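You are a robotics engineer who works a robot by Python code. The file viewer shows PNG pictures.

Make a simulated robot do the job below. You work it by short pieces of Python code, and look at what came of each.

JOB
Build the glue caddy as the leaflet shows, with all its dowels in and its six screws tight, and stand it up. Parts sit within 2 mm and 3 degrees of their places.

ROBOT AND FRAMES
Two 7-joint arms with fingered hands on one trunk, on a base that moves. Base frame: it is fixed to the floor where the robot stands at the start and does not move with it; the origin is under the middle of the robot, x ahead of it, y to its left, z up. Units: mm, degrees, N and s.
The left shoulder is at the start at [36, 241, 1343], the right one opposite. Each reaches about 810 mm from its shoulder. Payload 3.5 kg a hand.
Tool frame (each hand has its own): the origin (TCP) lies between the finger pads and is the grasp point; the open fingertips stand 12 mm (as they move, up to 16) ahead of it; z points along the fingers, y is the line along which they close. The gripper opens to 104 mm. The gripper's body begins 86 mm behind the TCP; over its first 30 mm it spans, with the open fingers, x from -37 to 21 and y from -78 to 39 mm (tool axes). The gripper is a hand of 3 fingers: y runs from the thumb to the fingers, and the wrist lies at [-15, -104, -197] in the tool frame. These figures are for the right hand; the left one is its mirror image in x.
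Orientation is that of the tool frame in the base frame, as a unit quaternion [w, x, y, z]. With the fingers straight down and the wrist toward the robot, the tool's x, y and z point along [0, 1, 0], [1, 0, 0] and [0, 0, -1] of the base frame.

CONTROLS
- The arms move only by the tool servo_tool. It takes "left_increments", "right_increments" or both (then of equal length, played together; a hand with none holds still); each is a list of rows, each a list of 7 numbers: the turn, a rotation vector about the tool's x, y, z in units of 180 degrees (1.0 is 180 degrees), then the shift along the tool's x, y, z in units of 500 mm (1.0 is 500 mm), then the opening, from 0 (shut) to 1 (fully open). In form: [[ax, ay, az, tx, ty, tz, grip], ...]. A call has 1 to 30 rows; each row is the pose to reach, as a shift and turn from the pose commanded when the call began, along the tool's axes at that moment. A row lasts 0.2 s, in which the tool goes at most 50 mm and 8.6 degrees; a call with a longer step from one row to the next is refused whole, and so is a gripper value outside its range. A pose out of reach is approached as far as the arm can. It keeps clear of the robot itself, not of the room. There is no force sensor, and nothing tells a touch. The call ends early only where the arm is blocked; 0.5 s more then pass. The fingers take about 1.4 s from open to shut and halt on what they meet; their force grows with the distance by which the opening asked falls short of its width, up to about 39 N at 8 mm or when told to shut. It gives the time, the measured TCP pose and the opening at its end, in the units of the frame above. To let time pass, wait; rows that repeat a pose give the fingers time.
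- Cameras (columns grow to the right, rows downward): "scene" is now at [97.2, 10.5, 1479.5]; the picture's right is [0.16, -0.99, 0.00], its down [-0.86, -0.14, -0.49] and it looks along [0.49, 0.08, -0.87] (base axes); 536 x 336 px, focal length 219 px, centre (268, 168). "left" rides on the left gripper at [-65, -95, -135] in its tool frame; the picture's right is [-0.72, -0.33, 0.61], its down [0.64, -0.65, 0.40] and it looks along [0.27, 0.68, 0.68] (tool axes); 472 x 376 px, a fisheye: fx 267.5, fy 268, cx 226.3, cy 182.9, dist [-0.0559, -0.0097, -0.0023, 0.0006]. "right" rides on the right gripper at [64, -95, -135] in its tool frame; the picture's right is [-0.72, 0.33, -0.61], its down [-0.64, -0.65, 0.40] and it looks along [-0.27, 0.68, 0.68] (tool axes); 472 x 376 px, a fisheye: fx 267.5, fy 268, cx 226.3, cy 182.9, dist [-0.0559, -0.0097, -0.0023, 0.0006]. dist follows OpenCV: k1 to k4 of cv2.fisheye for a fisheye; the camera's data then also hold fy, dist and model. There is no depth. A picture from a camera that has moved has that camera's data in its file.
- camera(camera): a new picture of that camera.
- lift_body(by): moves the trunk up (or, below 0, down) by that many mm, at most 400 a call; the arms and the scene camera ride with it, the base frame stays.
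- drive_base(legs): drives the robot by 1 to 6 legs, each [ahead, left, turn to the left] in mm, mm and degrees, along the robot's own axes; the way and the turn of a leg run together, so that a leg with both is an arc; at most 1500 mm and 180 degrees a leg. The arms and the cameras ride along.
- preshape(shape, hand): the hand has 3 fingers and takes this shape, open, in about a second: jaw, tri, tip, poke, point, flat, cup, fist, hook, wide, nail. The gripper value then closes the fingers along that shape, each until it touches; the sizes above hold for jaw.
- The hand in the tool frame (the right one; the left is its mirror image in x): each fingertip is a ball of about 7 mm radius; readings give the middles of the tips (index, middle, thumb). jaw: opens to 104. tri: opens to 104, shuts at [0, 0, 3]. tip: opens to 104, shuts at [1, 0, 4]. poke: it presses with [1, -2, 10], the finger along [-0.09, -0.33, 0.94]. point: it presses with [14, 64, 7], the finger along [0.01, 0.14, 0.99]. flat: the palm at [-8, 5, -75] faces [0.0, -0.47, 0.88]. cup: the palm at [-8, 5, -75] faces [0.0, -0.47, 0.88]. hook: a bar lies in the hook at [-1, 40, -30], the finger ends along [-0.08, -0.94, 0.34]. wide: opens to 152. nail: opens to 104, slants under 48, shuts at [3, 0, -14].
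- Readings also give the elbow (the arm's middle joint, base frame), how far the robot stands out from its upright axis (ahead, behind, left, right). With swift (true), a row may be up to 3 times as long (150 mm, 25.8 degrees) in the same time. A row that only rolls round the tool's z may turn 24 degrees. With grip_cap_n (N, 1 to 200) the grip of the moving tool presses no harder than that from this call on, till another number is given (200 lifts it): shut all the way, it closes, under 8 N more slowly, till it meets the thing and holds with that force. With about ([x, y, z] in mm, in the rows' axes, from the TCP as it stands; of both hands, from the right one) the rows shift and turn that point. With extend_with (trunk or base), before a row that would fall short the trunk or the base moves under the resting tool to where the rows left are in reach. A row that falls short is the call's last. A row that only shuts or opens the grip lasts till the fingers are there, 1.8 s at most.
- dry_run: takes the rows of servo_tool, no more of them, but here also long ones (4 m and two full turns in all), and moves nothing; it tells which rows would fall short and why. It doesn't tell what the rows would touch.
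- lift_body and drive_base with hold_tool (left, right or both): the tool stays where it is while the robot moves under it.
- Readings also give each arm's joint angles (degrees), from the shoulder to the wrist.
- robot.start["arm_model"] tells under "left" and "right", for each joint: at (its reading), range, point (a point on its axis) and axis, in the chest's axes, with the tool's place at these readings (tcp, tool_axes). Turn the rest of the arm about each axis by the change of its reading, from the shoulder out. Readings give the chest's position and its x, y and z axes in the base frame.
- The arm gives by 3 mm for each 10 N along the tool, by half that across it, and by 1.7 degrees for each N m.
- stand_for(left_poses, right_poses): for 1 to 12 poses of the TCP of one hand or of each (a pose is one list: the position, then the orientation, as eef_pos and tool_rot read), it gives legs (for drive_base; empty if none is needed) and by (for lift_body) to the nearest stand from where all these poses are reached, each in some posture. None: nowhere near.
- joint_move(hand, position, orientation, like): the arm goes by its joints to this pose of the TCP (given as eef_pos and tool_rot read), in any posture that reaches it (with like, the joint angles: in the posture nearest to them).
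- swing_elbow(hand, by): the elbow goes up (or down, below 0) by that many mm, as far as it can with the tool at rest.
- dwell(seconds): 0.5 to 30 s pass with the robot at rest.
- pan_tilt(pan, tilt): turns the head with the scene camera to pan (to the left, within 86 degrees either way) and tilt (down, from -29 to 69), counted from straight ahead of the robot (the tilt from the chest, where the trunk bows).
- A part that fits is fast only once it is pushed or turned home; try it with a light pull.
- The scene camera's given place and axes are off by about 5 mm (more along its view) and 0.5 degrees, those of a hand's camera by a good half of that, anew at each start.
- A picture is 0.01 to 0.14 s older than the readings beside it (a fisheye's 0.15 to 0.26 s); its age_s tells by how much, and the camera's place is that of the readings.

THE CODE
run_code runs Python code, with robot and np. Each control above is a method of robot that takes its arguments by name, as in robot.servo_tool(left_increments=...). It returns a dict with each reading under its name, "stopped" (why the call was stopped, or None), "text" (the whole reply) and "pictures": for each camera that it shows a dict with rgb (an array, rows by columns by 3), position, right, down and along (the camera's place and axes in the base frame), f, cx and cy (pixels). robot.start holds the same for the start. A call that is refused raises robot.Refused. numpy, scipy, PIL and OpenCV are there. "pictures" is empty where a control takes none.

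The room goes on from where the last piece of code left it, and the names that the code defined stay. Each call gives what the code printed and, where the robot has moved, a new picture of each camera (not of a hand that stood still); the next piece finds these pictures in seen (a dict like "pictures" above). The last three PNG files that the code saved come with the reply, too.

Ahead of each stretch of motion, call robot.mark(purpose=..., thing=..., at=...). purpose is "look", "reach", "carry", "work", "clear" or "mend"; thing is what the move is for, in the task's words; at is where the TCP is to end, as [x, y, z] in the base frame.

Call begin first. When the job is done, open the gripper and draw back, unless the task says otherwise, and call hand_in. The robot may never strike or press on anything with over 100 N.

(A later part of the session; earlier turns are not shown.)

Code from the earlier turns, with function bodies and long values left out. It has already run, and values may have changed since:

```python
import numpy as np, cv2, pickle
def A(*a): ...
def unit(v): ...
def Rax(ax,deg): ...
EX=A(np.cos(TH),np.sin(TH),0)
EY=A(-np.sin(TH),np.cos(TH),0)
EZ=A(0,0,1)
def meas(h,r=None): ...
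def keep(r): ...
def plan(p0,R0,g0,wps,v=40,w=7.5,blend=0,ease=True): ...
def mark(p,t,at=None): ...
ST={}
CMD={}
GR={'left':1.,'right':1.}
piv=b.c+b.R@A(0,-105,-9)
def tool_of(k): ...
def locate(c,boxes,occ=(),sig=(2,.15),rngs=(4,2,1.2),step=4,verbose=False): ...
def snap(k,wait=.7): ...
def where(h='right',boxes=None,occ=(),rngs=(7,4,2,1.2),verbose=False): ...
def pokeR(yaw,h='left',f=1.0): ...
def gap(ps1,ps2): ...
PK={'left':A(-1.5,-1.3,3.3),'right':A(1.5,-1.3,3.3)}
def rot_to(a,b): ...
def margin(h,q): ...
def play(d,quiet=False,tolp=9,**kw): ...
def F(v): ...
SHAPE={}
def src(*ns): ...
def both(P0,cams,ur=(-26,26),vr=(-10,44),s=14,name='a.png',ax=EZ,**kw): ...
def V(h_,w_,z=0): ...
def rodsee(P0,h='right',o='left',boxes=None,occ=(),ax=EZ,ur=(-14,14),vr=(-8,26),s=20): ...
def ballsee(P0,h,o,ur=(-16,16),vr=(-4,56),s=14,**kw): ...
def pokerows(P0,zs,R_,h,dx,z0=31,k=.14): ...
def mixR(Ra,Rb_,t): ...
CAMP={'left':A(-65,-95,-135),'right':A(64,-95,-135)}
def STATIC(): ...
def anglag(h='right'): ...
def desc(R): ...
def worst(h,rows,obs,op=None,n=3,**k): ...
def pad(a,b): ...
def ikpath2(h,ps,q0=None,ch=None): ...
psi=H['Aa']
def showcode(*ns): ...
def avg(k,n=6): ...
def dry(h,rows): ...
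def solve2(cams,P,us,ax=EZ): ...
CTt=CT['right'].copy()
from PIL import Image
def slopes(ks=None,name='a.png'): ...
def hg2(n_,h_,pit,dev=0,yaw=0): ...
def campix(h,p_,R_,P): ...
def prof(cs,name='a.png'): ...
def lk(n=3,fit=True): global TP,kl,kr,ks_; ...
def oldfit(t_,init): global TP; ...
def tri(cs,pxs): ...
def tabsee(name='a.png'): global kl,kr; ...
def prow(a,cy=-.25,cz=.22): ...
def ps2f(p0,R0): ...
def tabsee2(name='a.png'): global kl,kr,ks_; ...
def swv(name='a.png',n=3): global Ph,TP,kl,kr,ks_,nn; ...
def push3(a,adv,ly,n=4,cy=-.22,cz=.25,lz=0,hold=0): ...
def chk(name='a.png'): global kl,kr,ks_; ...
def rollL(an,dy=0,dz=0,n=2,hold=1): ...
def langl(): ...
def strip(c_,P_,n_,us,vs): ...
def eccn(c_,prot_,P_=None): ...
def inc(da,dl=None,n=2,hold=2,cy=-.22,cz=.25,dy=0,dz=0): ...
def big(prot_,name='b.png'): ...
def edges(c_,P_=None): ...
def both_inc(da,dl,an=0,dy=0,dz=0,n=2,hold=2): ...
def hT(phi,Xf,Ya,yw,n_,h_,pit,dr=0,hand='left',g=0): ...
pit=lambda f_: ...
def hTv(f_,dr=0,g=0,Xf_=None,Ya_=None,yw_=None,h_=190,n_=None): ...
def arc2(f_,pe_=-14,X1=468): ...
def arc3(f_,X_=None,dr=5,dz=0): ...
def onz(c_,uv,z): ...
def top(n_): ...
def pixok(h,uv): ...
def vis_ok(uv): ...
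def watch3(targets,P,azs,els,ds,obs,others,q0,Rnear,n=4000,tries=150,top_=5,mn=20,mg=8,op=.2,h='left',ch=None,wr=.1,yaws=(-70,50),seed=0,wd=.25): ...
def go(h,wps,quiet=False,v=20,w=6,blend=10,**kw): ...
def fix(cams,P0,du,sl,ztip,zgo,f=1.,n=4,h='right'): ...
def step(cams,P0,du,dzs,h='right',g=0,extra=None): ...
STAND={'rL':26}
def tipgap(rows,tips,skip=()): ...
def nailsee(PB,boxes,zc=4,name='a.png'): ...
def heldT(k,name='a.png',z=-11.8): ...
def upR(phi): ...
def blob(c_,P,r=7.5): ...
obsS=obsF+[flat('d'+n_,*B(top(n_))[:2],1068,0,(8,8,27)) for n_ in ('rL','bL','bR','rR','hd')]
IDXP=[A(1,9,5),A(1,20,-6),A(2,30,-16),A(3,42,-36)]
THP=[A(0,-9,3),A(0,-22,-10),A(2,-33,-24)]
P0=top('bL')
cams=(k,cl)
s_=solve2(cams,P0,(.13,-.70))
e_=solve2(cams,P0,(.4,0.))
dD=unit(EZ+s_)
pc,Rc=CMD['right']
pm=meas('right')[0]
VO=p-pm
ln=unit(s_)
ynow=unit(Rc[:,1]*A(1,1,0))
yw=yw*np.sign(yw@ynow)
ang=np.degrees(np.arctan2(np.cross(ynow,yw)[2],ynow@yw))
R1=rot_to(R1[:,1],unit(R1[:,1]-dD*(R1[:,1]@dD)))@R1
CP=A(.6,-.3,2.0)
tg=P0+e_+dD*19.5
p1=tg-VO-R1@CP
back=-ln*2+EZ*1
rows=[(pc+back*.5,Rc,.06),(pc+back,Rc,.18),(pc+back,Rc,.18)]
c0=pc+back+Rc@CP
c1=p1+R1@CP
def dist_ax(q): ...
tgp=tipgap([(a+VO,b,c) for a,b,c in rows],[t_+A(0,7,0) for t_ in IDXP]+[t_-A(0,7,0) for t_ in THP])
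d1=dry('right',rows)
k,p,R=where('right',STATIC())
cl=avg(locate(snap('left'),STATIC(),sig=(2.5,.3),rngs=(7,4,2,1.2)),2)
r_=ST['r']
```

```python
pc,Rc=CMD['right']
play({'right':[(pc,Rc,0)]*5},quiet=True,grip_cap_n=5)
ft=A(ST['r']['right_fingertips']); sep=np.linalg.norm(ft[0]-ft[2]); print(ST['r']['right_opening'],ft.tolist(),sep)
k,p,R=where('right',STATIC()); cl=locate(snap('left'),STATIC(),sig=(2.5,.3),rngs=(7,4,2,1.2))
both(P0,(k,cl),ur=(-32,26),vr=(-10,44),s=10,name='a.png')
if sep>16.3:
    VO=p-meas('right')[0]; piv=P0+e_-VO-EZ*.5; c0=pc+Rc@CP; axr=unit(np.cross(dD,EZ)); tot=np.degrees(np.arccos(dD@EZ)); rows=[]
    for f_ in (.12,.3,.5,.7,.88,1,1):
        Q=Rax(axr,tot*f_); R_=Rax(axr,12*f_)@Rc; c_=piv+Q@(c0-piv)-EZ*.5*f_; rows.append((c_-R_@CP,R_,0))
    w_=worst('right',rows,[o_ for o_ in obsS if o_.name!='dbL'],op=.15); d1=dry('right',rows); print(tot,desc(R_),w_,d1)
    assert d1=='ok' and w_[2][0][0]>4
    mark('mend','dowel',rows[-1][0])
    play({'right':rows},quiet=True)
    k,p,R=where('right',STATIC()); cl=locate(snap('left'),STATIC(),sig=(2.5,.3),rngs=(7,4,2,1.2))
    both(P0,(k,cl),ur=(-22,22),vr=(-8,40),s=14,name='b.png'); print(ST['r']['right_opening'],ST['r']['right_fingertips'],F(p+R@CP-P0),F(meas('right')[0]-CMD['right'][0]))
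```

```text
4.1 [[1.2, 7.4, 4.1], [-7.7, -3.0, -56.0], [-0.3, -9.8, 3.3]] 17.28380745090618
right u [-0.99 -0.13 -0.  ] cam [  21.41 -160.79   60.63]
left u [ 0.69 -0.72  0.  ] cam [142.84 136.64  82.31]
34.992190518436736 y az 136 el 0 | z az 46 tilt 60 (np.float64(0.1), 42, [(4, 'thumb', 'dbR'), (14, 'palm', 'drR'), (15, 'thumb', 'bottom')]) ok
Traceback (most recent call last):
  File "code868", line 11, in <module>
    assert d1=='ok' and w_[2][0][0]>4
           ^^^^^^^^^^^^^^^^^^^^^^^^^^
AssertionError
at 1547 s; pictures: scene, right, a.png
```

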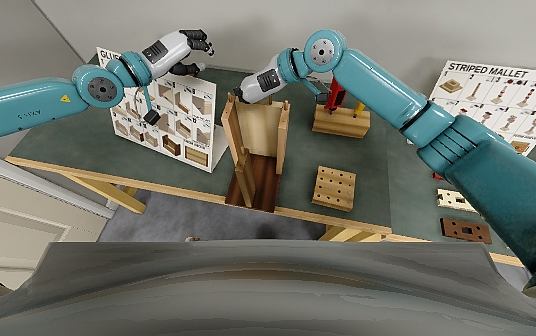

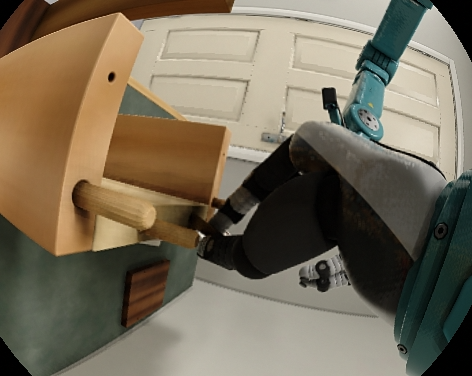

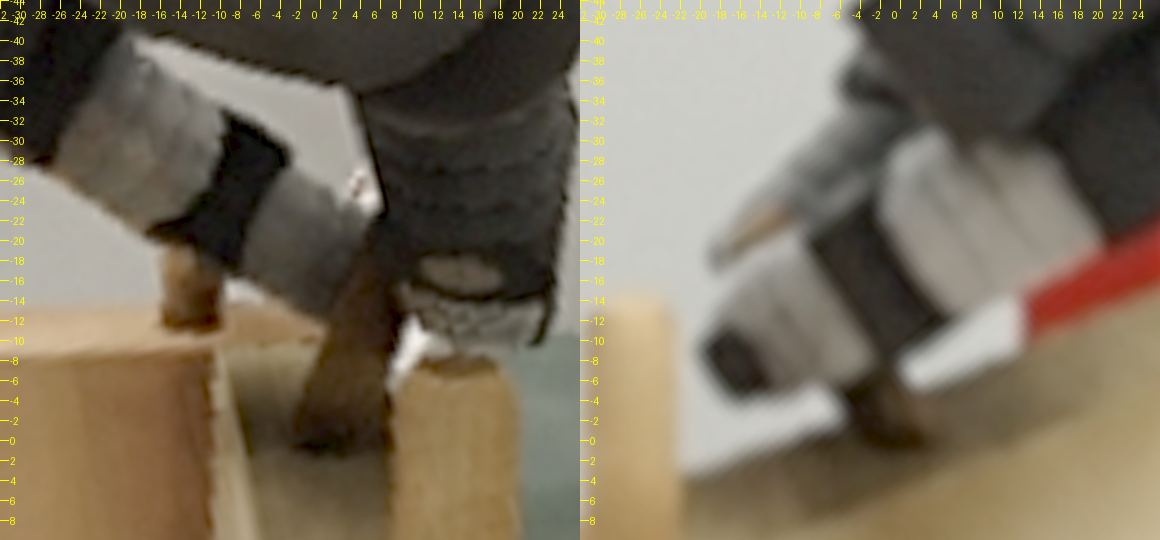

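```python
rows=[]
for f_ in (.12,.3,.5,.7,.88,1,1):
    Q=Rax(axr,tot*f_); R_=Q@Rax(dD,-15*f_)@Rax(axr,-(tot-9)*f_)@Rc; c_=piv+Q@(c0-piv)-EZ*.5*f_; rows.append((c_-R_@CP,R_,0))
w_=worst('right',rows,[o_ for o_ in obsS if o_.name!='dbL'],op=.15); d1=dry('right',rows); print(tot,desc(R_),w_,d1)
assert d1=='ok' and w_[2][0][0]>5
mark('mend','dowel',rows[-1][0])
play({'right':rows},quiet=True)
k,p,R=where('right',STATIC()); cl=locate(snap('left'),STATIC(),sig=(2.5,.3),rngs=(7,4,2,1.2))
both(P0,(k,cl),ur=(-22,22),vr=(-8,40),s=14,name='b.png'); print(ST['r']['right_opening'],ST['r']['right_fingertips'],F(p+R@CP-P0),F(meas('right')[0]-CMD['right'][0]))
```

```text
34.992190518436736 y az 121 el 0 | z az 31 tilt 57 (np.float64(0.0), 41, [(13, 'thumb', 'dbR'), (15, 'fing', 'drL'), (17, 'thumb', 'bottom')]) ok
right u [-0.9  -0.44  0.  ] cam [  77.6  -157.25   41.75]
left u [ 0.69 -0.72  0.  ] cam [142.76 136.54  82.15]
4.1 [[1.2, 7.4, 4.1], [-8.1, -3.2, -56.7], [-0.3, -9.8, 3.3]] [-0.37 -0.19 20.64] [1.14 0.37 1.13]
at 1549 s; pictures: scene, right, b.png
```

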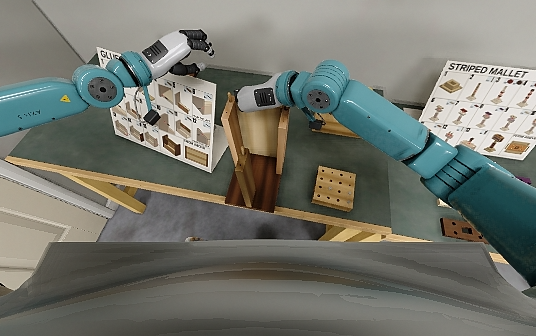

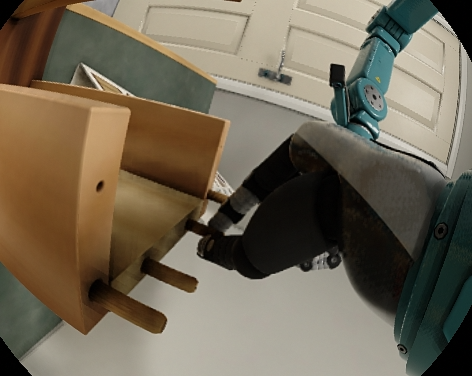

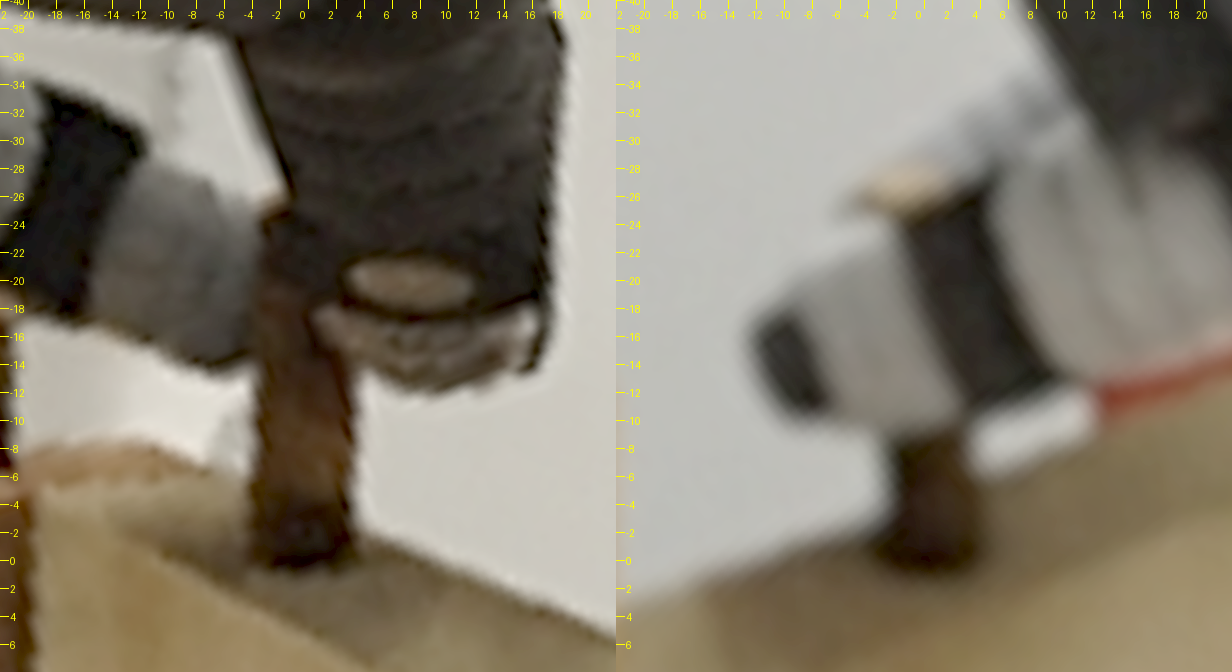

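```python
p0,R0=CMD['right']; hz=unit(R0[:,2]*A(1,1,0))
rows=[(p0-EZ*1.,R0,0),(p0,R0,.08),(p0+EZ*.5,R0,.18),(p0+EZ*1,R0,.2),(p0+EZ*6-hz*2,R0,.2),(p0+EZ*18-hz*5,R0,.2),(p0+EZ*38-hz*8,R0,.2),(p0+EZ*52-hz*10,R0,.2),(p0+EZ*56-hz*10,R0,.2)]
assert dry('right',rows)=='ok'
mark('clear','dowel',rows[-1][0])
play({'right':rows},quiet=True)
STAND['bL']=26.5
k,p,R=where('right',STATIC()); cl=locate(snap('left'),STATIC(),sig=(2.5,.3),rngs=(7,4,2,1.2))
both(P0,(k,cl),ur=(-22,22),vr=(-8,40),s=10,name='b.png')
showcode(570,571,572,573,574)
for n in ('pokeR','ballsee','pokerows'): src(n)
print(PK)
```

```text
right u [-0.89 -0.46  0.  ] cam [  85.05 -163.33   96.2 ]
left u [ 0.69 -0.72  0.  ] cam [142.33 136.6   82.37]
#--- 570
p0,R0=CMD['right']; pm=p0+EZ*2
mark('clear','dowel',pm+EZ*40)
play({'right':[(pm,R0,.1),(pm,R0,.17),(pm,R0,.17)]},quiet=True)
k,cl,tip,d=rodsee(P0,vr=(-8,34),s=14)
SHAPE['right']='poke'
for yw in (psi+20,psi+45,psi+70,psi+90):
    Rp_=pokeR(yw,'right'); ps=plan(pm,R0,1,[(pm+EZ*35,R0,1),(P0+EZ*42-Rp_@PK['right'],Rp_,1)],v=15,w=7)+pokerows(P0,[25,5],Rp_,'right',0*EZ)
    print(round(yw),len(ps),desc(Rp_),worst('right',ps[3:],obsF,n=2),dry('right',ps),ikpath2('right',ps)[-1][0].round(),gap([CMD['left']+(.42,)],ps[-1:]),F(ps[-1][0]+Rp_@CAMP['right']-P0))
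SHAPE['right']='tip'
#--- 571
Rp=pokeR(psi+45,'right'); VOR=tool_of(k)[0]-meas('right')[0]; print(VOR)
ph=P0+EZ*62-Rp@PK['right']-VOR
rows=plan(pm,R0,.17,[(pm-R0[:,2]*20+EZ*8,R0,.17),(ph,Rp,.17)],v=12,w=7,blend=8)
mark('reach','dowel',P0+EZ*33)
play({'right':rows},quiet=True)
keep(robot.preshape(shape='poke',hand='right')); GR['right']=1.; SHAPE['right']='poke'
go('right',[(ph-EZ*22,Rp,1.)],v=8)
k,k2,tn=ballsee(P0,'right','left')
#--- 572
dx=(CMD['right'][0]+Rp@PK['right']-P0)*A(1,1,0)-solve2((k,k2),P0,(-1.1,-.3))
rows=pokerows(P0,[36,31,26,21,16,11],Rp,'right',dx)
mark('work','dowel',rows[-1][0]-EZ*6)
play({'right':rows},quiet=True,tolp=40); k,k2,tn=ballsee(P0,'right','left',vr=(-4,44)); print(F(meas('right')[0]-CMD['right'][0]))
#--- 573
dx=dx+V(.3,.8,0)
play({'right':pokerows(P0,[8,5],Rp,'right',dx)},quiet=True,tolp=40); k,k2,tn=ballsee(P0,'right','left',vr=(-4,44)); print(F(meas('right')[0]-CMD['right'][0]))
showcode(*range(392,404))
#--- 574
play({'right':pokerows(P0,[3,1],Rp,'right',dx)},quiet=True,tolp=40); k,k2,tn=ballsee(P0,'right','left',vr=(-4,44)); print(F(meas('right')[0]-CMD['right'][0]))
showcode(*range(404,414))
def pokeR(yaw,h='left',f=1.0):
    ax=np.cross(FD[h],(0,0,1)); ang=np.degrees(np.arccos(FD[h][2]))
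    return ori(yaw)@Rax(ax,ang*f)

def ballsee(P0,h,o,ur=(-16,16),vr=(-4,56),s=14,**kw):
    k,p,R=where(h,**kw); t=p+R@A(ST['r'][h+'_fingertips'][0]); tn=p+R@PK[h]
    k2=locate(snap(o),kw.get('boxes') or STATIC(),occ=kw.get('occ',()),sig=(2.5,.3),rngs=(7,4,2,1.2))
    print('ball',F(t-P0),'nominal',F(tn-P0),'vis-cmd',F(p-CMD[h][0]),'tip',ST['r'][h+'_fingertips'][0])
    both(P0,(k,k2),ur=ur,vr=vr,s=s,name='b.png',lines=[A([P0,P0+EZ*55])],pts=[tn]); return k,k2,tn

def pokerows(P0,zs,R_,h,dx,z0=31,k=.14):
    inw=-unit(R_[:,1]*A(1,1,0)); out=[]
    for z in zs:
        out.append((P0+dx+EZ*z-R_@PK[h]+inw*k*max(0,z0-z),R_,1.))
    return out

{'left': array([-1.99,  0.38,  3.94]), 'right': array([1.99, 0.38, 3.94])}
at 1552 s; pictures: scene, right, b.png
```

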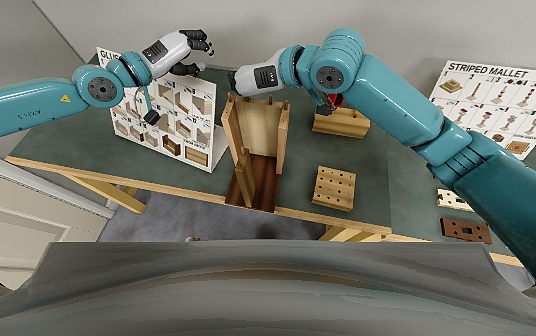

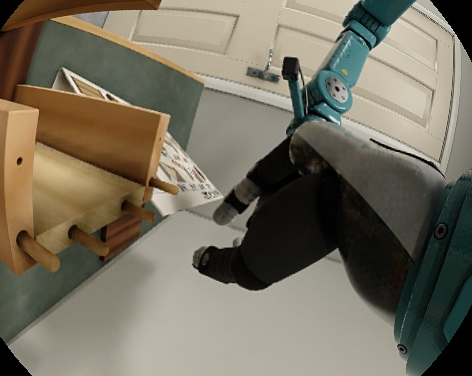

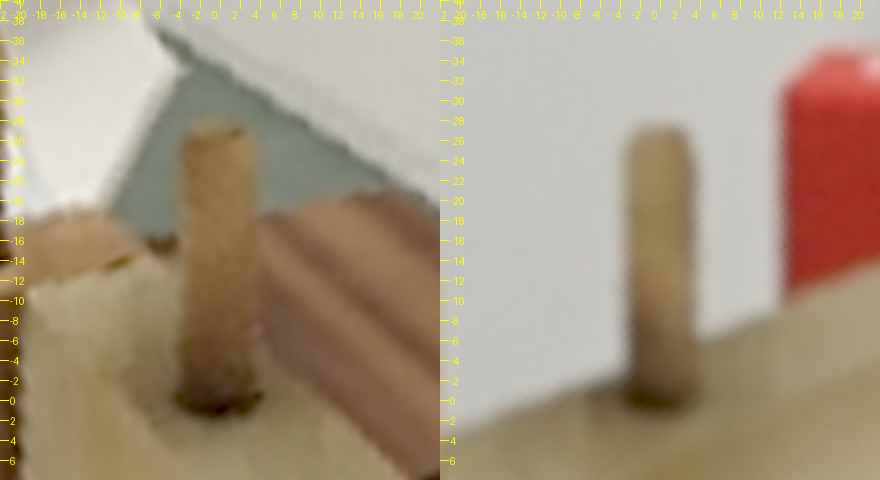

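```python
print('psi',psi); pr,Rr=CMD['right']; SHAPE['right']='poke'; good=[]
for yw in (90,105,120,135,150):
    Rp_=pokeR(yw,'right'); ps=plan(pr,Rr,1,[(top('bL')+EZ*62-Rp_@PK['right'],Rp_,1)],v=15,w=7); n0=len(ps)
    for n_ in ('bL','rL','bR','rR','hd'): ps+=pokerows(top(n_),[45,18,45],Rp_,'right',0*EZ)
    rr=ikpath2('right',ps); mg=min(margin('right',r_[0]) for r_ in rr)
    print(yw,n0,desc(Rp_),worst('right',ps[n0:],[o_ for o_ in obsS if not o_.name.startswith('d') or o_.name=='driver'],n=2),dry('right',ps[:30]),round(mg),rr[-1][0].round(),gap([CMD['left']+(.42,)],ps[n0:]),F(ps[n0+1][0]+Rp_@CAMP['right']-P0).round())
SHAPE['right']='tip'; print([o_.name for o_ in obsS])
```

```text
psi -0.1418349872065674
90 12 y az 89 el 19 | z az 105 tilt 20 (np.float64(0.0), 25, [(26, 'thumb', 'bottom'), (27, 'thumb', 'handle')]) ok 25 [ 59.  31. -68. 119.  71. -50.   1.] (13, 3, 'fing', 'fing') [  50. -139.  123.]
105 12 y az 104 el 19 | z az 120 tilt 20 (np.float64(0.2), 23, [(26, 'thumb', 'bottom'), (26, 'thumb', 'railL')]) ok 25 [ 59.  27. -64. 108.  91. -57. -25.] (12, 3, 'fing', 'fing') [  13. -147.  123.]
120 12 y az 119 el 19 | z az 135 tilt 20 (np.float64(7.9), 2, [(26, 'thumb', 'bottom'), (26, 'thumb', 'handle')]) ('16, 17, 18 ', 'the arm is stretched') 7 [ 62.  21. -64.  97. 105. -67. -45.] (13, 3, 'fing', 'fing') [ -26. -145.  123.]
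135 12 y az 134 el 19 | z az 150 tilt 20 (np.float64(52.8), 1, [(25, 'thumb', 'railR'), (28, 'thumb', 'bottom')]) ('10, 11, 12, 13, 14, 15, 16, 17, 18, 19, 20, 21 ', 'the arm is stretched') 2 [ 67.  14. -66.  84. 114. -79. -61.] (33, 3, 'fing', 'palm') [ -62. -134.  123.]
150 13 y az 149 el 19 | z az 165 tilt 20 (np.float64(62.3), 1, [(31, 'thumb', 'handle'), (31, 'thumb', 'railR')]) ('10, 11, 12, 13, 14, 15, 16, 17, 18, 19, 20, 21, 22, 23, 24, 25 ', 'the arm is stretched') 2 [ 72.   6. -70.  70. 120. -91. -75.] (45, 5, 'fing', 'palm') [ -95. -113.  123.]
['leaf', 'leafback', 'table', 'wallB', 'wallL', 'doorhandle', 'block', 'rack', 'red', 'yellow', 'leaf2', 'bottom', 'railR', 'railL', 'handle', 'side', 'drL', 'dbL', 'dbR', 'drR', 'dhd']
at 1552 s; pictures: scene
```

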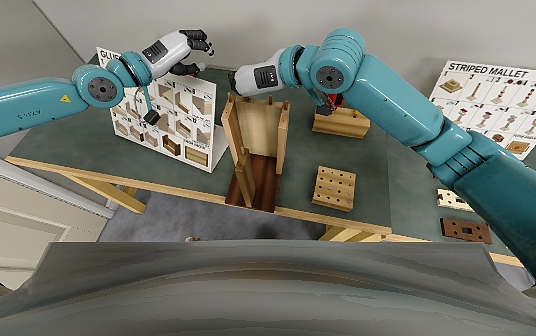

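```python
Rp=pokeR(65,'right'); VOR=tool_of(k)[0]-meas('right')[0]; print(VOR)
pl,Rl=CMD['left']; ph=P0+EZ*64-Rp@PK['right']-VOR
rows=plan(pr,Rr,.2,[(ph,Rp,.2)],v=12,w=7.5); rowsL=plan(pl,Rl,.2,[(pl+EY*22+EZ*4-EX*10,Rl,.2)],v=6); a_,b_=pad(rowsL,rows)
SHAPE['right']='poke'; tst=[]
for n_ in ('bL','rL','bR','rR','hd'): tst+=pokerows(top(n_),[45,18,-5,45],Rp,'right',0*EZ)
print(dry('right',rows+tst[:8]),dry('right',rows[-1:]+tst),dry('left',rowsL),gap([rowsL[-1][:2]+(.42,)],tst),min(round(margin('right',r_[0])) for r_ in ikpath2('right',rows+tst)),worst('left',rowsL,obsS))
assert dry('right',rows)=='ok' and dry('left',rowsL)=='ok'
mark('reach','dowel',P0+EZ*33)
play({'left':a_,'right':b_},quiet=True,grip_cap_n=200)
keep(robot.preshape(shape='poke',hand='right')); GR['right']=1.; SHAPE['right']='poke'
go('right',[(ph-EZ*26,Rp,1.)],v=9)
k,k2,tn=ballsee(P0,'right','left')
```

```text
[0.19 1.77 0.98]
ok ok ok (31, 4, 'fing', 'fing') 12 (np.float64(0.1), 10, [(75, 'thumb', 'drL'), (80, 'thumb', 'leaf'), (90, 'thumb', 'railL')])
right bench [ 471.75 -347.58 1109.6 ] off [-0.   -1.47  0.88] ang [0.26 0.04 0.27] open 0.1 q [47.5, 13.1, -43.5, 96.5, 49.5, -62.1, -0.2] elbow [ 295. -728. 1142.]
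t 1557.7 robot bench [ -12.77 -490.84] head 28.5 chest z 1340.9 stopped None
ball [ 0.74 -1.04 39.08] nominal [ 0.28 -0.42 38.65] vis-cmd [-0.44  1.21  1.63] tip [2.2, -0.2, 3.3]
right u [-0.71 -0.71  0.  ] cam [ 102.47 -102.16  142.97]
left u [ 0.72 -0.7   0.  ] cam [153.17 158.25  86.88]
at 1558 s; pictures: scene, right, left, b.png
```

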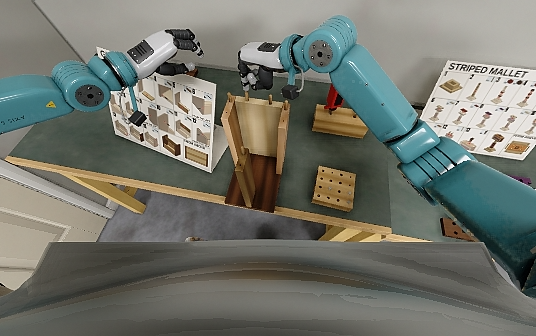

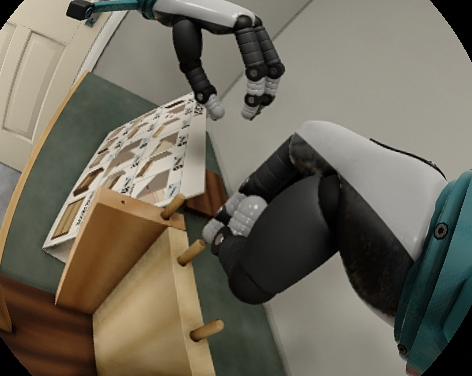

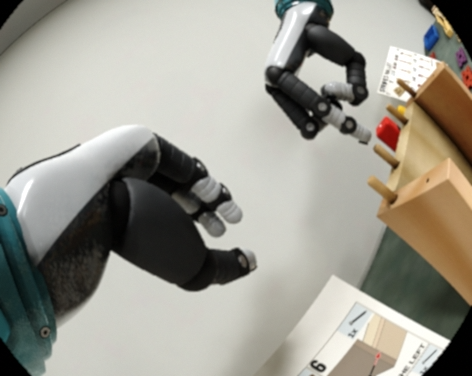

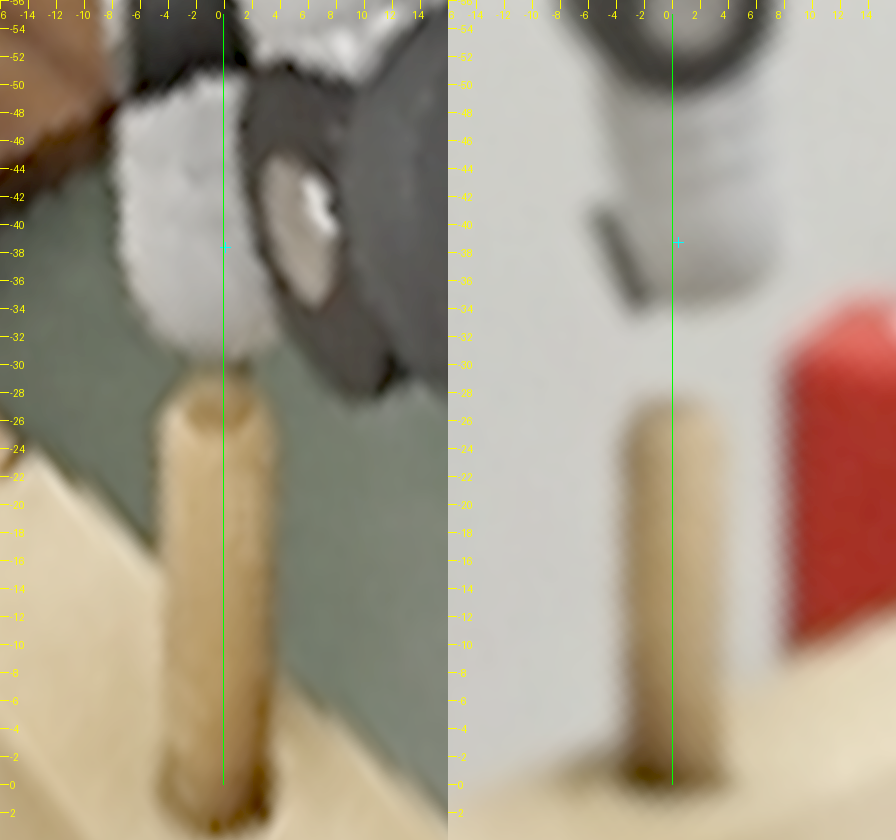

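```python
def ballm():
    p_,R_=meas('right'); return p_+R_@A(ST['r']['right_fingertips'][0])
VB=P0+solve2((k,k2),P0,(-.4,1.4))+EZ*39.3-ballm(); print('VB',F(VB))
def pressd(P0,groups,dx,lagmax=21,zend=18.6,kk=.10):
    for g_ in groups:
        rows=pokerows(P0,g_,Rp,'right',dx,k=kk); play({'right':rows},quiet=True,tolp=40)
        b=ballm()+VB-P0; lag=(meas('right')[0]-CMD['right'][0])[2]; print('  cmd',g_[-1],'ball',F(b).round(1),'lag',round(lag,1))
        dx=dx-b*A(.7,.7,0)
        if lag>lagmax or (b[2]<zend and lag>16): break
    return dx
dx0=(CMD['right'][0]+Rp@PK['right']-P0)*A(1,1,0)-(ballm()+VB-P0)*A(1,1,0)
mark('work','dowel',P0+EZ*14)
dx=pressd(P0,[[34,30,26],[21,16],[11,6],[2,-1],[-4]],dx0)
k,k2,tn=ballsee(P0,'right','left',vr=(-4,40)); print(F(dx-dx0))
```

```text
VB [0.09 3.02 0.96]
  cmd 26 ball [ 1.4 -0.8 31. ] lag 3.3
  cmd 16 ball [-0.3 -0.4 25.4] lag 8.5
  cmd 6 ball [ 0.1  1.5 22.5] lag 14.9
  cmd -1 ball [-0.4  1.9 19.8] lag 18.7
  cmd -4 ball [-0.8  2.1 17.4] lag 19.8
ball [-0.58 -0.15 18.29] nominal [ 0.79 -1.91 17.77] vis-cmd [ 0.46  3.61 21.71] tip [1.5, 2.6, 4.2]
right u [-0.71 -0.7   0.  ] cam [ 104.71 -106.68  117.27]
left u [ 0.71 -0.7   0.  ] cam [155.04 157.94  87.91]
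[-0.02 -2.99  0.  ]
at 1562 s; pictures: scene, right, b.png
```

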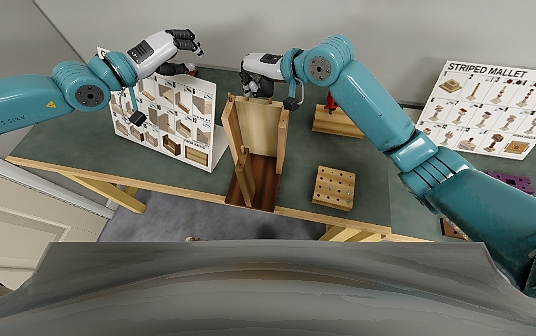

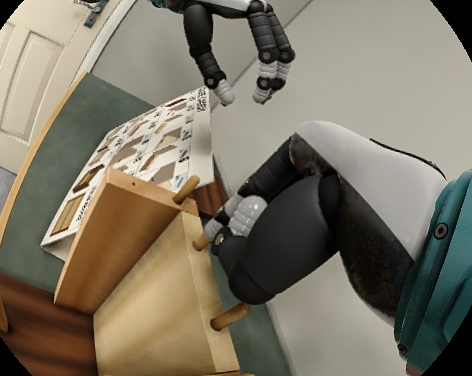

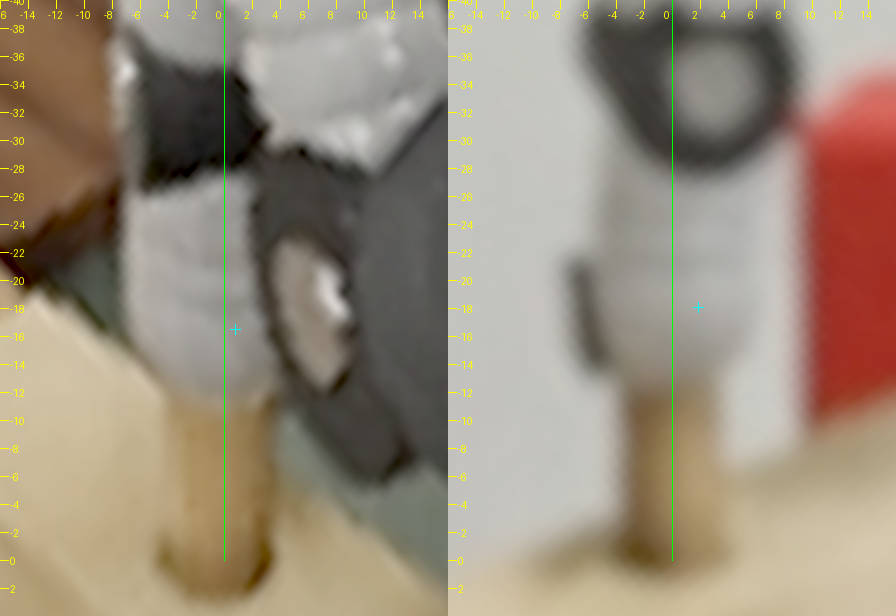

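```python
dx=pressd(P0,[[-6.5]],dx)
def unpress(P0,dx,z):
    return [r_ for z_ in np.arange(z+7,26,7) for r_ in pokerows(P0,[z_],Rp,'right',dx0+(dx-dx0)*np.clip((24-z_)/(24-z),0,1),k=.10)]
def hoverat(n_,z=39): return (top(n_)+dx0+EZ*z-Rp@PK['right'],Rp,1.)
rows=unpress(P0,dx,-6.5); a=hoverat('bL',38); b=hoverat('rL',42)
rows+=plan(rows[-1][0],Rp,1.,[a,b,hoverat('rL',38.5)],v=14,blend=4)
mark('reach','dowel',top('rL')+EZ*33)
play({'right':rows+rows[-1:]},quiet=True,tolp=40)
P0=top('rL'); k,k2,tn=ballsee(P0,'right','left',s=10)
ims=[]
for n_ in ('bL','bR','rR'):
    both(top(n_),(k,k2),ur=(-12,12),vr=(-5,33),s=10,name='a.png',lines=[A([top(n_),top(n_)+EZ*12])]); ims.append(Image.open('a.png').copy())
im=Image.new('RGB',(sum(i.width for i in ims),ims[0].height)); x=0
for i in ims: im.paste(i,(x,0)); x+=i.width
im.save('a.png')
```

```text
cmd -6.5 ball [-0.2 -1.  17.9] lag 22.1
ball [-1.28  1.73 41.84] nominal [-1.38  0.73 40.6 ] vis-cmd [-0.83  1.66  2.09] tip [2.6, 1.6, 3.1]
right u [-0.71 -0.71  0.  ] cam [ 100.73 -101.06  144.95]
left u [ 0.64 -0.77  0.  ] cam [142.07 117.49  87.18]
right u [-0.47 -0.88  0.  ] cam [111.73 -60.06 144.95]
left u [ 0.72 -0.69  0.  ] cam [153.07 158.49  87.18]
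right u [-0. -1.  0.] cam [111.73  -0.06 144.95]
left u [ 0.82 -0.57  0.  ] cam [153.07 218.49  87.18]
right u [ 0.38 -0.93  0.  ] cam [100.73  40.94 144.95]
left u [ 0.88 -0.48  0.  ] cam [142.07 259.49  87.18]
at 1565 s; pictures: scene, right, b.png, a.png
```

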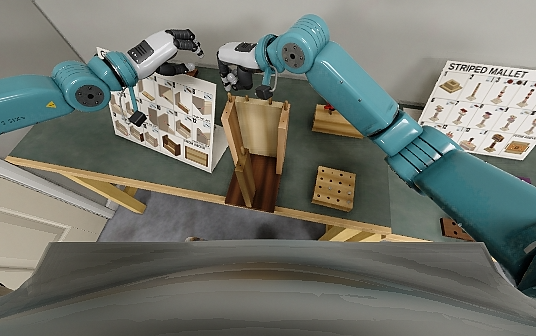

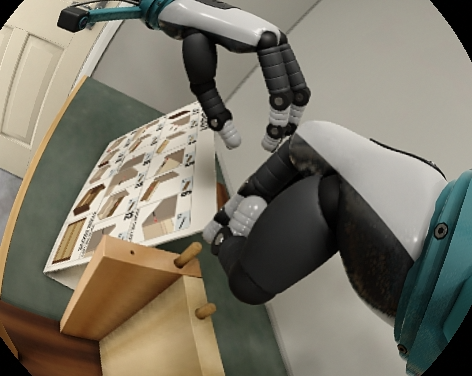

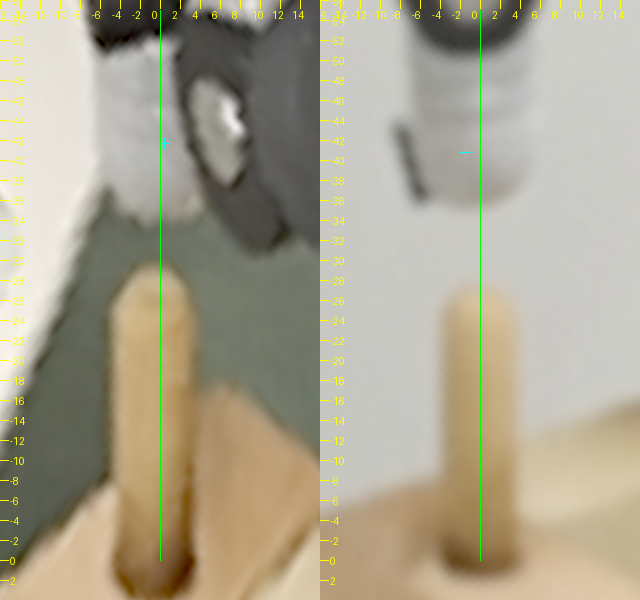

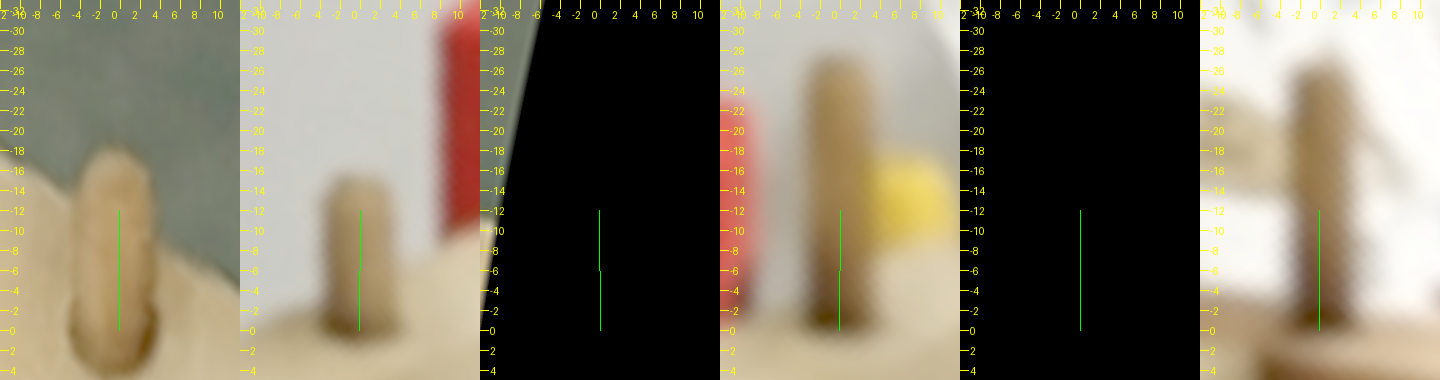

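```python
def pressd(P0,groups,dx,lagmax=24,kk=.13):
    zl=None
    for g_ in groups:
        rows=pokerows(P0,g_,Rp,'right',dx,k=kk); play({'right':rows},quiet=True,tolp=40)
        b=ballm()+VB-P0; lag=(meas('right')[0]-CMD['right'][0])[2]; zl=g_[-1]; print('  cmd',zl,'ball',F(b).round(1),'lag',round(lag,1),'z',round(zl+lag,1))
        dx=dx-b*A(.5,.5,0)
        if lag>lagmax: break
    return dx,zl
def unpress(P0,dx,z):
    return [r_ for z_ in np.arange(z+7,27,7) for r_ in pokerows(P0,[z_],Rp,'right',dx0+(dx-dx0)*np.clip((24-z_)/(24-z),0,1),k=.13)]
VB=P0+solve2((k,k2),P0,(0,-1.))+EZ*41.3-ballm(); print('VB',F(VB))
dx0=(CMD['right'][0]+Rp@PK['right']-P0)*A(1,1,0)-(ballm()+VB-P0)*A(1,1,0)
mark('work','dowel',P0+EZ*14)
dx,zl=pressd(P0,[[34,30,26],[20,14,9],[4,0],[-4,-6],[-8],[-9.5],[-11]],dx0,lagmax=24)
k,k2,tn=ballsee(P0,'right','left',vr=(-4,40),s=12); print(F(dx-dx0),anglag('right'))
```

```text
VB [0.45 0.38 0.04]
  cmd 26 ball [ 1.  -0.9 29.2] lag 3.3 z 29.3
  cmd 9 ball [ 1.8 -1.9 23.3] lag 12.8 z 21.8
  cmd 0 ball [ 1.7 -1.3 20.3] lag 18.4 z 18.4
  cmd -6 ball [ 0.9 -3.4 17.8] lag 22.7 z 16.7
  cmd -8 ball [ 2.2 -2.9 17.6] lag 24.7 z 16.7
ball [ 1.42 -1.93 17.71] nominal [ 0.57  0.7  16.94] vis-cmd [ 0.99  3.07 24.88] tip [1.8, -1.9, 2.2]
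right u [-0.71 -0.71  0.  ] cam [ 103.96 -104.15  116.9 ]
left u [ 0.63 -0.78  0.  ] cam [144.15 116.86  87.47]
[-3.85  5.16  0.  ] [ 2.09 -0.73  0.28]
at 1569 s; pictures: scene, right, b.png
```

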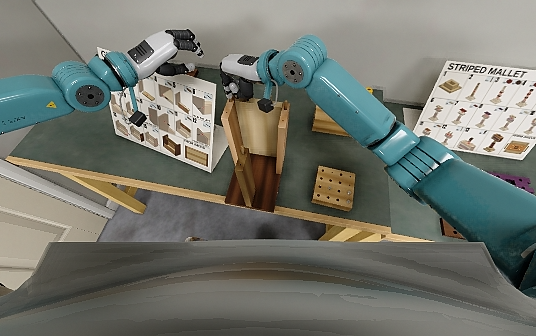

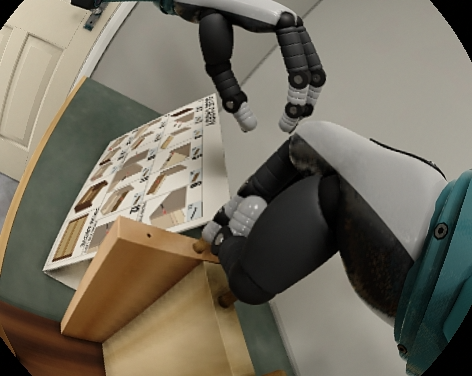

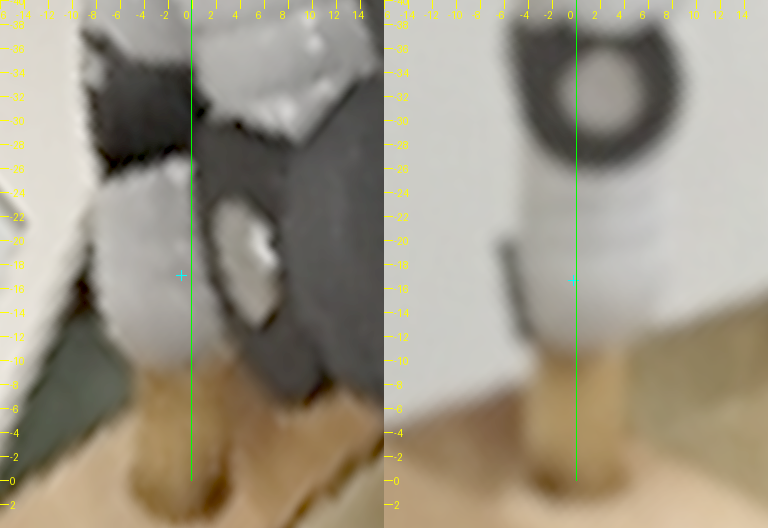

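```python
def aim(P0):
    global VB,dx0
    k,p,R=where('right',STATIC()); ft=(A(ST['r']['right_fingertips'][0])+PK['right'])/2
    VB=p+R@ft+V(.3,0,0)-ballm(); dx0=(CMD['right'][0]+Rp@PK['right']-P0)*A(1,1,0)-(ballm()+VB-P0)*A(1,1,0); print('aim',F(ballm()+VB-P0).round(1),F(dx0).round(1)); return k
def pressd(P0,groups,dx,lagmax=23.5,kk=.065):
    zl=None
    for g_ in groups:
        rows=pokerows(P0,g_,Rp,'right',dx,k=kk); play({'right':rows},quiet=True,tolp=40)
        b=ballm()+VB-P0; lag=(meas('right')[0]-CMD['right'][0])[2]; zl=g_[-1]; print('  cmd',zl,'ball',F(b).round(1),'lag',round(lag,1),'z',round(zl+lag,1))
        dx=dx-b*A(.3,.3,0)
        if lag>lagmax: break
    return dx,zl
def leave(P0,n_,zh,zn):
    p0=CMD['right'][0]; a=P0+dx0+EZ*22-Rp@PK['right']; rows=[(p0+(a-p0)*f_,Rp,1.) for f_ in (.2,.47,.75,1)]
    rows+=plan(a,Rp,1.,[(P0+dx0+EZ*zh-Rp@PK['right'],Rp,1.),hoverat(n_,max(zh,zn+3)),hoverat(n_,zn)],v=16,blend=4)
    mark('reach','dowel',top(n_)+EZ*zn); play({'right':rows+rows[-1:]},quiet=True,tolp=40)
def strip(names,cams,name='a.png',vr=(-5,20)):
    ims=[]
    for n_ in names:
        both(top(n_),cams,ur=(-10,10),vr=vr,s=12,name=name,lines=[A([top(n_),top(n_)+EZ*12])]); ims.append(Image.open(name).copy())
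    im=Image.new('RGB',(sum(i.width for i in ims),ims[0].height)); x=0
    for i in ims: im.paste(i,(x,0)); x+=i.width
    im.save(name)
leave(P0,'bL',27,24); P0=top('bL'); k=aim(P0)
mark('work','dowel',P0+EZ*14)
dx,zl=pressd(P0,[[19,13,7,2],[-3,-6],[-8],[-9.5],[-11]],dx0)
leave(P0,'bR',40,38.5); P0=top('bR'); k,k2,tn=ballsee(P0,'right','left',s=10)
strip(['rL','bL'],(k,k2))
```

```text
aim [ 0.7  1.5 28.1] [-0.6 -3.2  0. ]
  cmd 2 ball [-2.  -1.5 21.6] lag 15.2 z 17.2
  cmd -6 ball [-1.5 -1.4 21.8] lag 23.4 z 17.4
  cmd -8 ball [-0.7  0.9 18.5] lag 22.1 z 14.1
  cmd -9.5 ball [-0.  -0.3 20.2] lag 25.3 z 15.8
ball [ 0.7   0.98 42.53] nominal [-0.29  1.42 41.64] vis-cmd [0.26 4.61 3.13] tip [2.8, -0.1, 2.9]
right u [-0.71 -0.71  0.  ] cam [ 101.17 -101.1   145.91]
left u [ 0.82 -0.57  0.  ] cam [153.89 219.55  87.1 ]
right u [-0.91 -0.41  0.  ] cam [  90.17 -202.1   145.91]
left u [ 0.64 -0.77  0.  ] cam [142.89 118.55  87.1 ]
right u [-0.85 -0.53  0.  ] cam [ 101.17 -161.1   145.91]
left u [ 0.72 -0.69  0.  ] cam [153.89 159.55  87.1 ]
at 1578 s; pictures: scene, right, b.png, a.png
```

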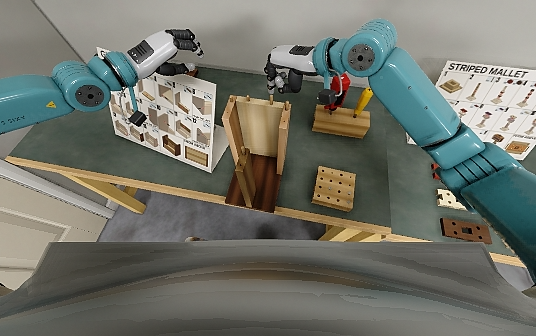

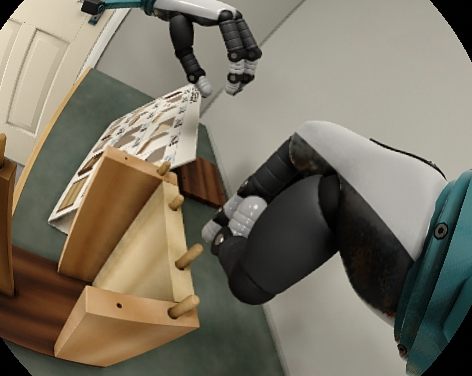

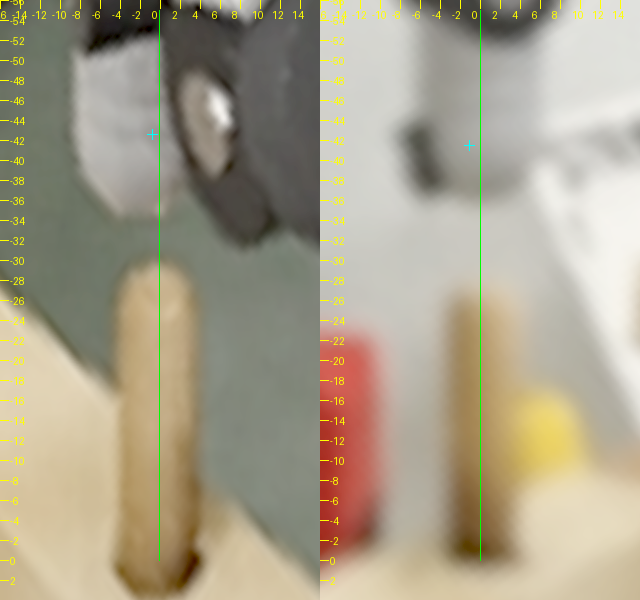

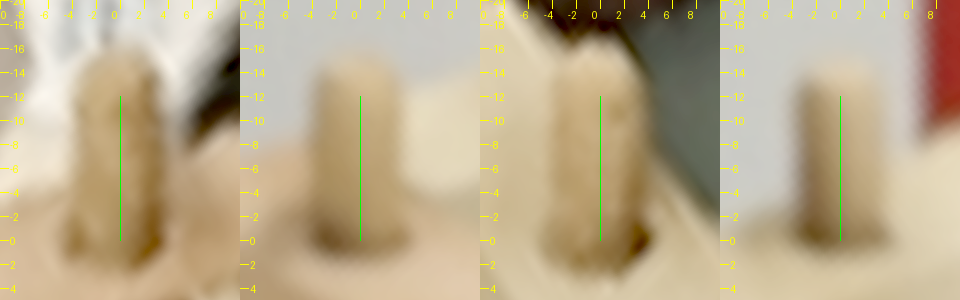

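```python
G=[[34,30,26],[20,14,9],[4,0],[-3,-5.5],[-7.5],[-9]]
VB=P0+solve2((k,k2),P0,(-1.2,-.3))+EZ*42-ballm(); dx0=(CMD['right'][0]+Rp@PK['right']-P0)*A(1,1,0)-(ballm()+VB-P0)*A(1,1,0); print(F(VB),F(dx0))
mark('work','dowel',P0+EZ*14)
dx,zl=pressd(P0,G,dx0,lagmax=21)
leave(P0,'rR',39,38); P0=top('rR'); k=aim(P0); k,k2,tn=ballsee(P0,'right','left',s=8); strip(['bR'],(k,k2)); Image.open('b.png').save('c.png')
mark('work','dowel',P0+EZ*14)
dx,zl=pressd(P0,G,dx0,lagmax=21)
p0=CMD['right'][0]; a=P0+dx0+EZ*22-Rp@PK['right']; rows=[(p0+(a-p0)*f_,Rp,1.) for f_ in (.2,.47,.75,1)]
rows+=plan(a,Rp,1.,[(a+EZ*16,Rp,1.),hoverat('hd',46),hoverat('hd',39.5)],v=25,blend=5)
pl,Rl=CMD['left']; rowsL=[(pl,Rl,.2)]*3+plan(pl,Rl,.2,[(pl-EX*110,Rl,.2)],v=14); a_,b_=pad(rowsL,rows+rows[-1:])
print(dry('left',rowsL),worst('left',rowsL,obsS),gap([rowsL[-1][:2]+(.42,)],rows[-1:]))
if dry('left',rowsL)!='ok': a_=[(pl,Rl,.2)]*len(b_)
mark('reach','dowel',top('hd')+EZ*33); play({'left':a_,'right':b_},quiet=True,tolp=40)
P0=top('hd'); k,k2,tn=ballsee(P0,'right','left',s=10)
```

```text
[-1.81  5.3   2.2 ] [-1.05 -4.39  0.  ]
  cmd 26 ball [-4.1  0.8 33.7] lag 4.2 z 30.2
  cmd 9 ball [-1.4  2.  24.8] lag 12.3 z 21.3
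  cmd 0 ball [-1.6  0.1 21. ] lag 17.5 z 17.5
  cmd -5.5 ball [-1.1  0.5 19.7] lag 21.7 z 16.2
aim [-1.6  0.2 41.3] [ 0.6 -4.5  0. ]
ball [-1.74 -0.01 41.56] nominal [-2.07  0.32 41.13] vis-cmd [-1.04  4.72  3.12] tip [2.2, 0.1, 3.4]
right u [-0.72 -0.7   0.  ] cam [  99.54 -102.43  145.02]
left u [ 0.88 -0.48  0.  ] cam [142.77 260.55  87.02]
right u [-0.79 -0.61  0.  ] cam [ 110.54 -143.43  145.02]
left u [ 0.82 -0.57  0.  ] cam [153.77 219.55  87.02]
  cmd 26 ball [ 0.2  2.5 32.5] lag 2.7 z 28.7
  cmd 9 ball [-1.   0.5 25.6] lag 12.8 z 21.8
  cmd 0 ball [-0.5 -1.1 21.4] lag 17.3 z 17.3
  cmd -5.5 ball [-0.1 -2.6 20.1] lag 21.5 z 16.0
ok (np.float64(0.1), 9, [(90, 'thumb', 'leaf'), (92, 'thumb', 'drL'), (102, 'fing', 'drL')]) (107, 0, 'fing', 'fing')
ball [ 3.48 -5.67 43.27] nominal [ 1.59 -3.15 42.55] vis-cmd [1.   1.41 3.04] tip [2.8, -2.3, 2.3]
right u [-0.72 -0.7   0.  ] cam [ 102.74 -105.94  146.85]
left u [ 0.87 -0.5   0.  ] cam [108.69 189.57  85.98]
at 1590 s; pictures: scene, right, left, a.png, c.png, b.png
```

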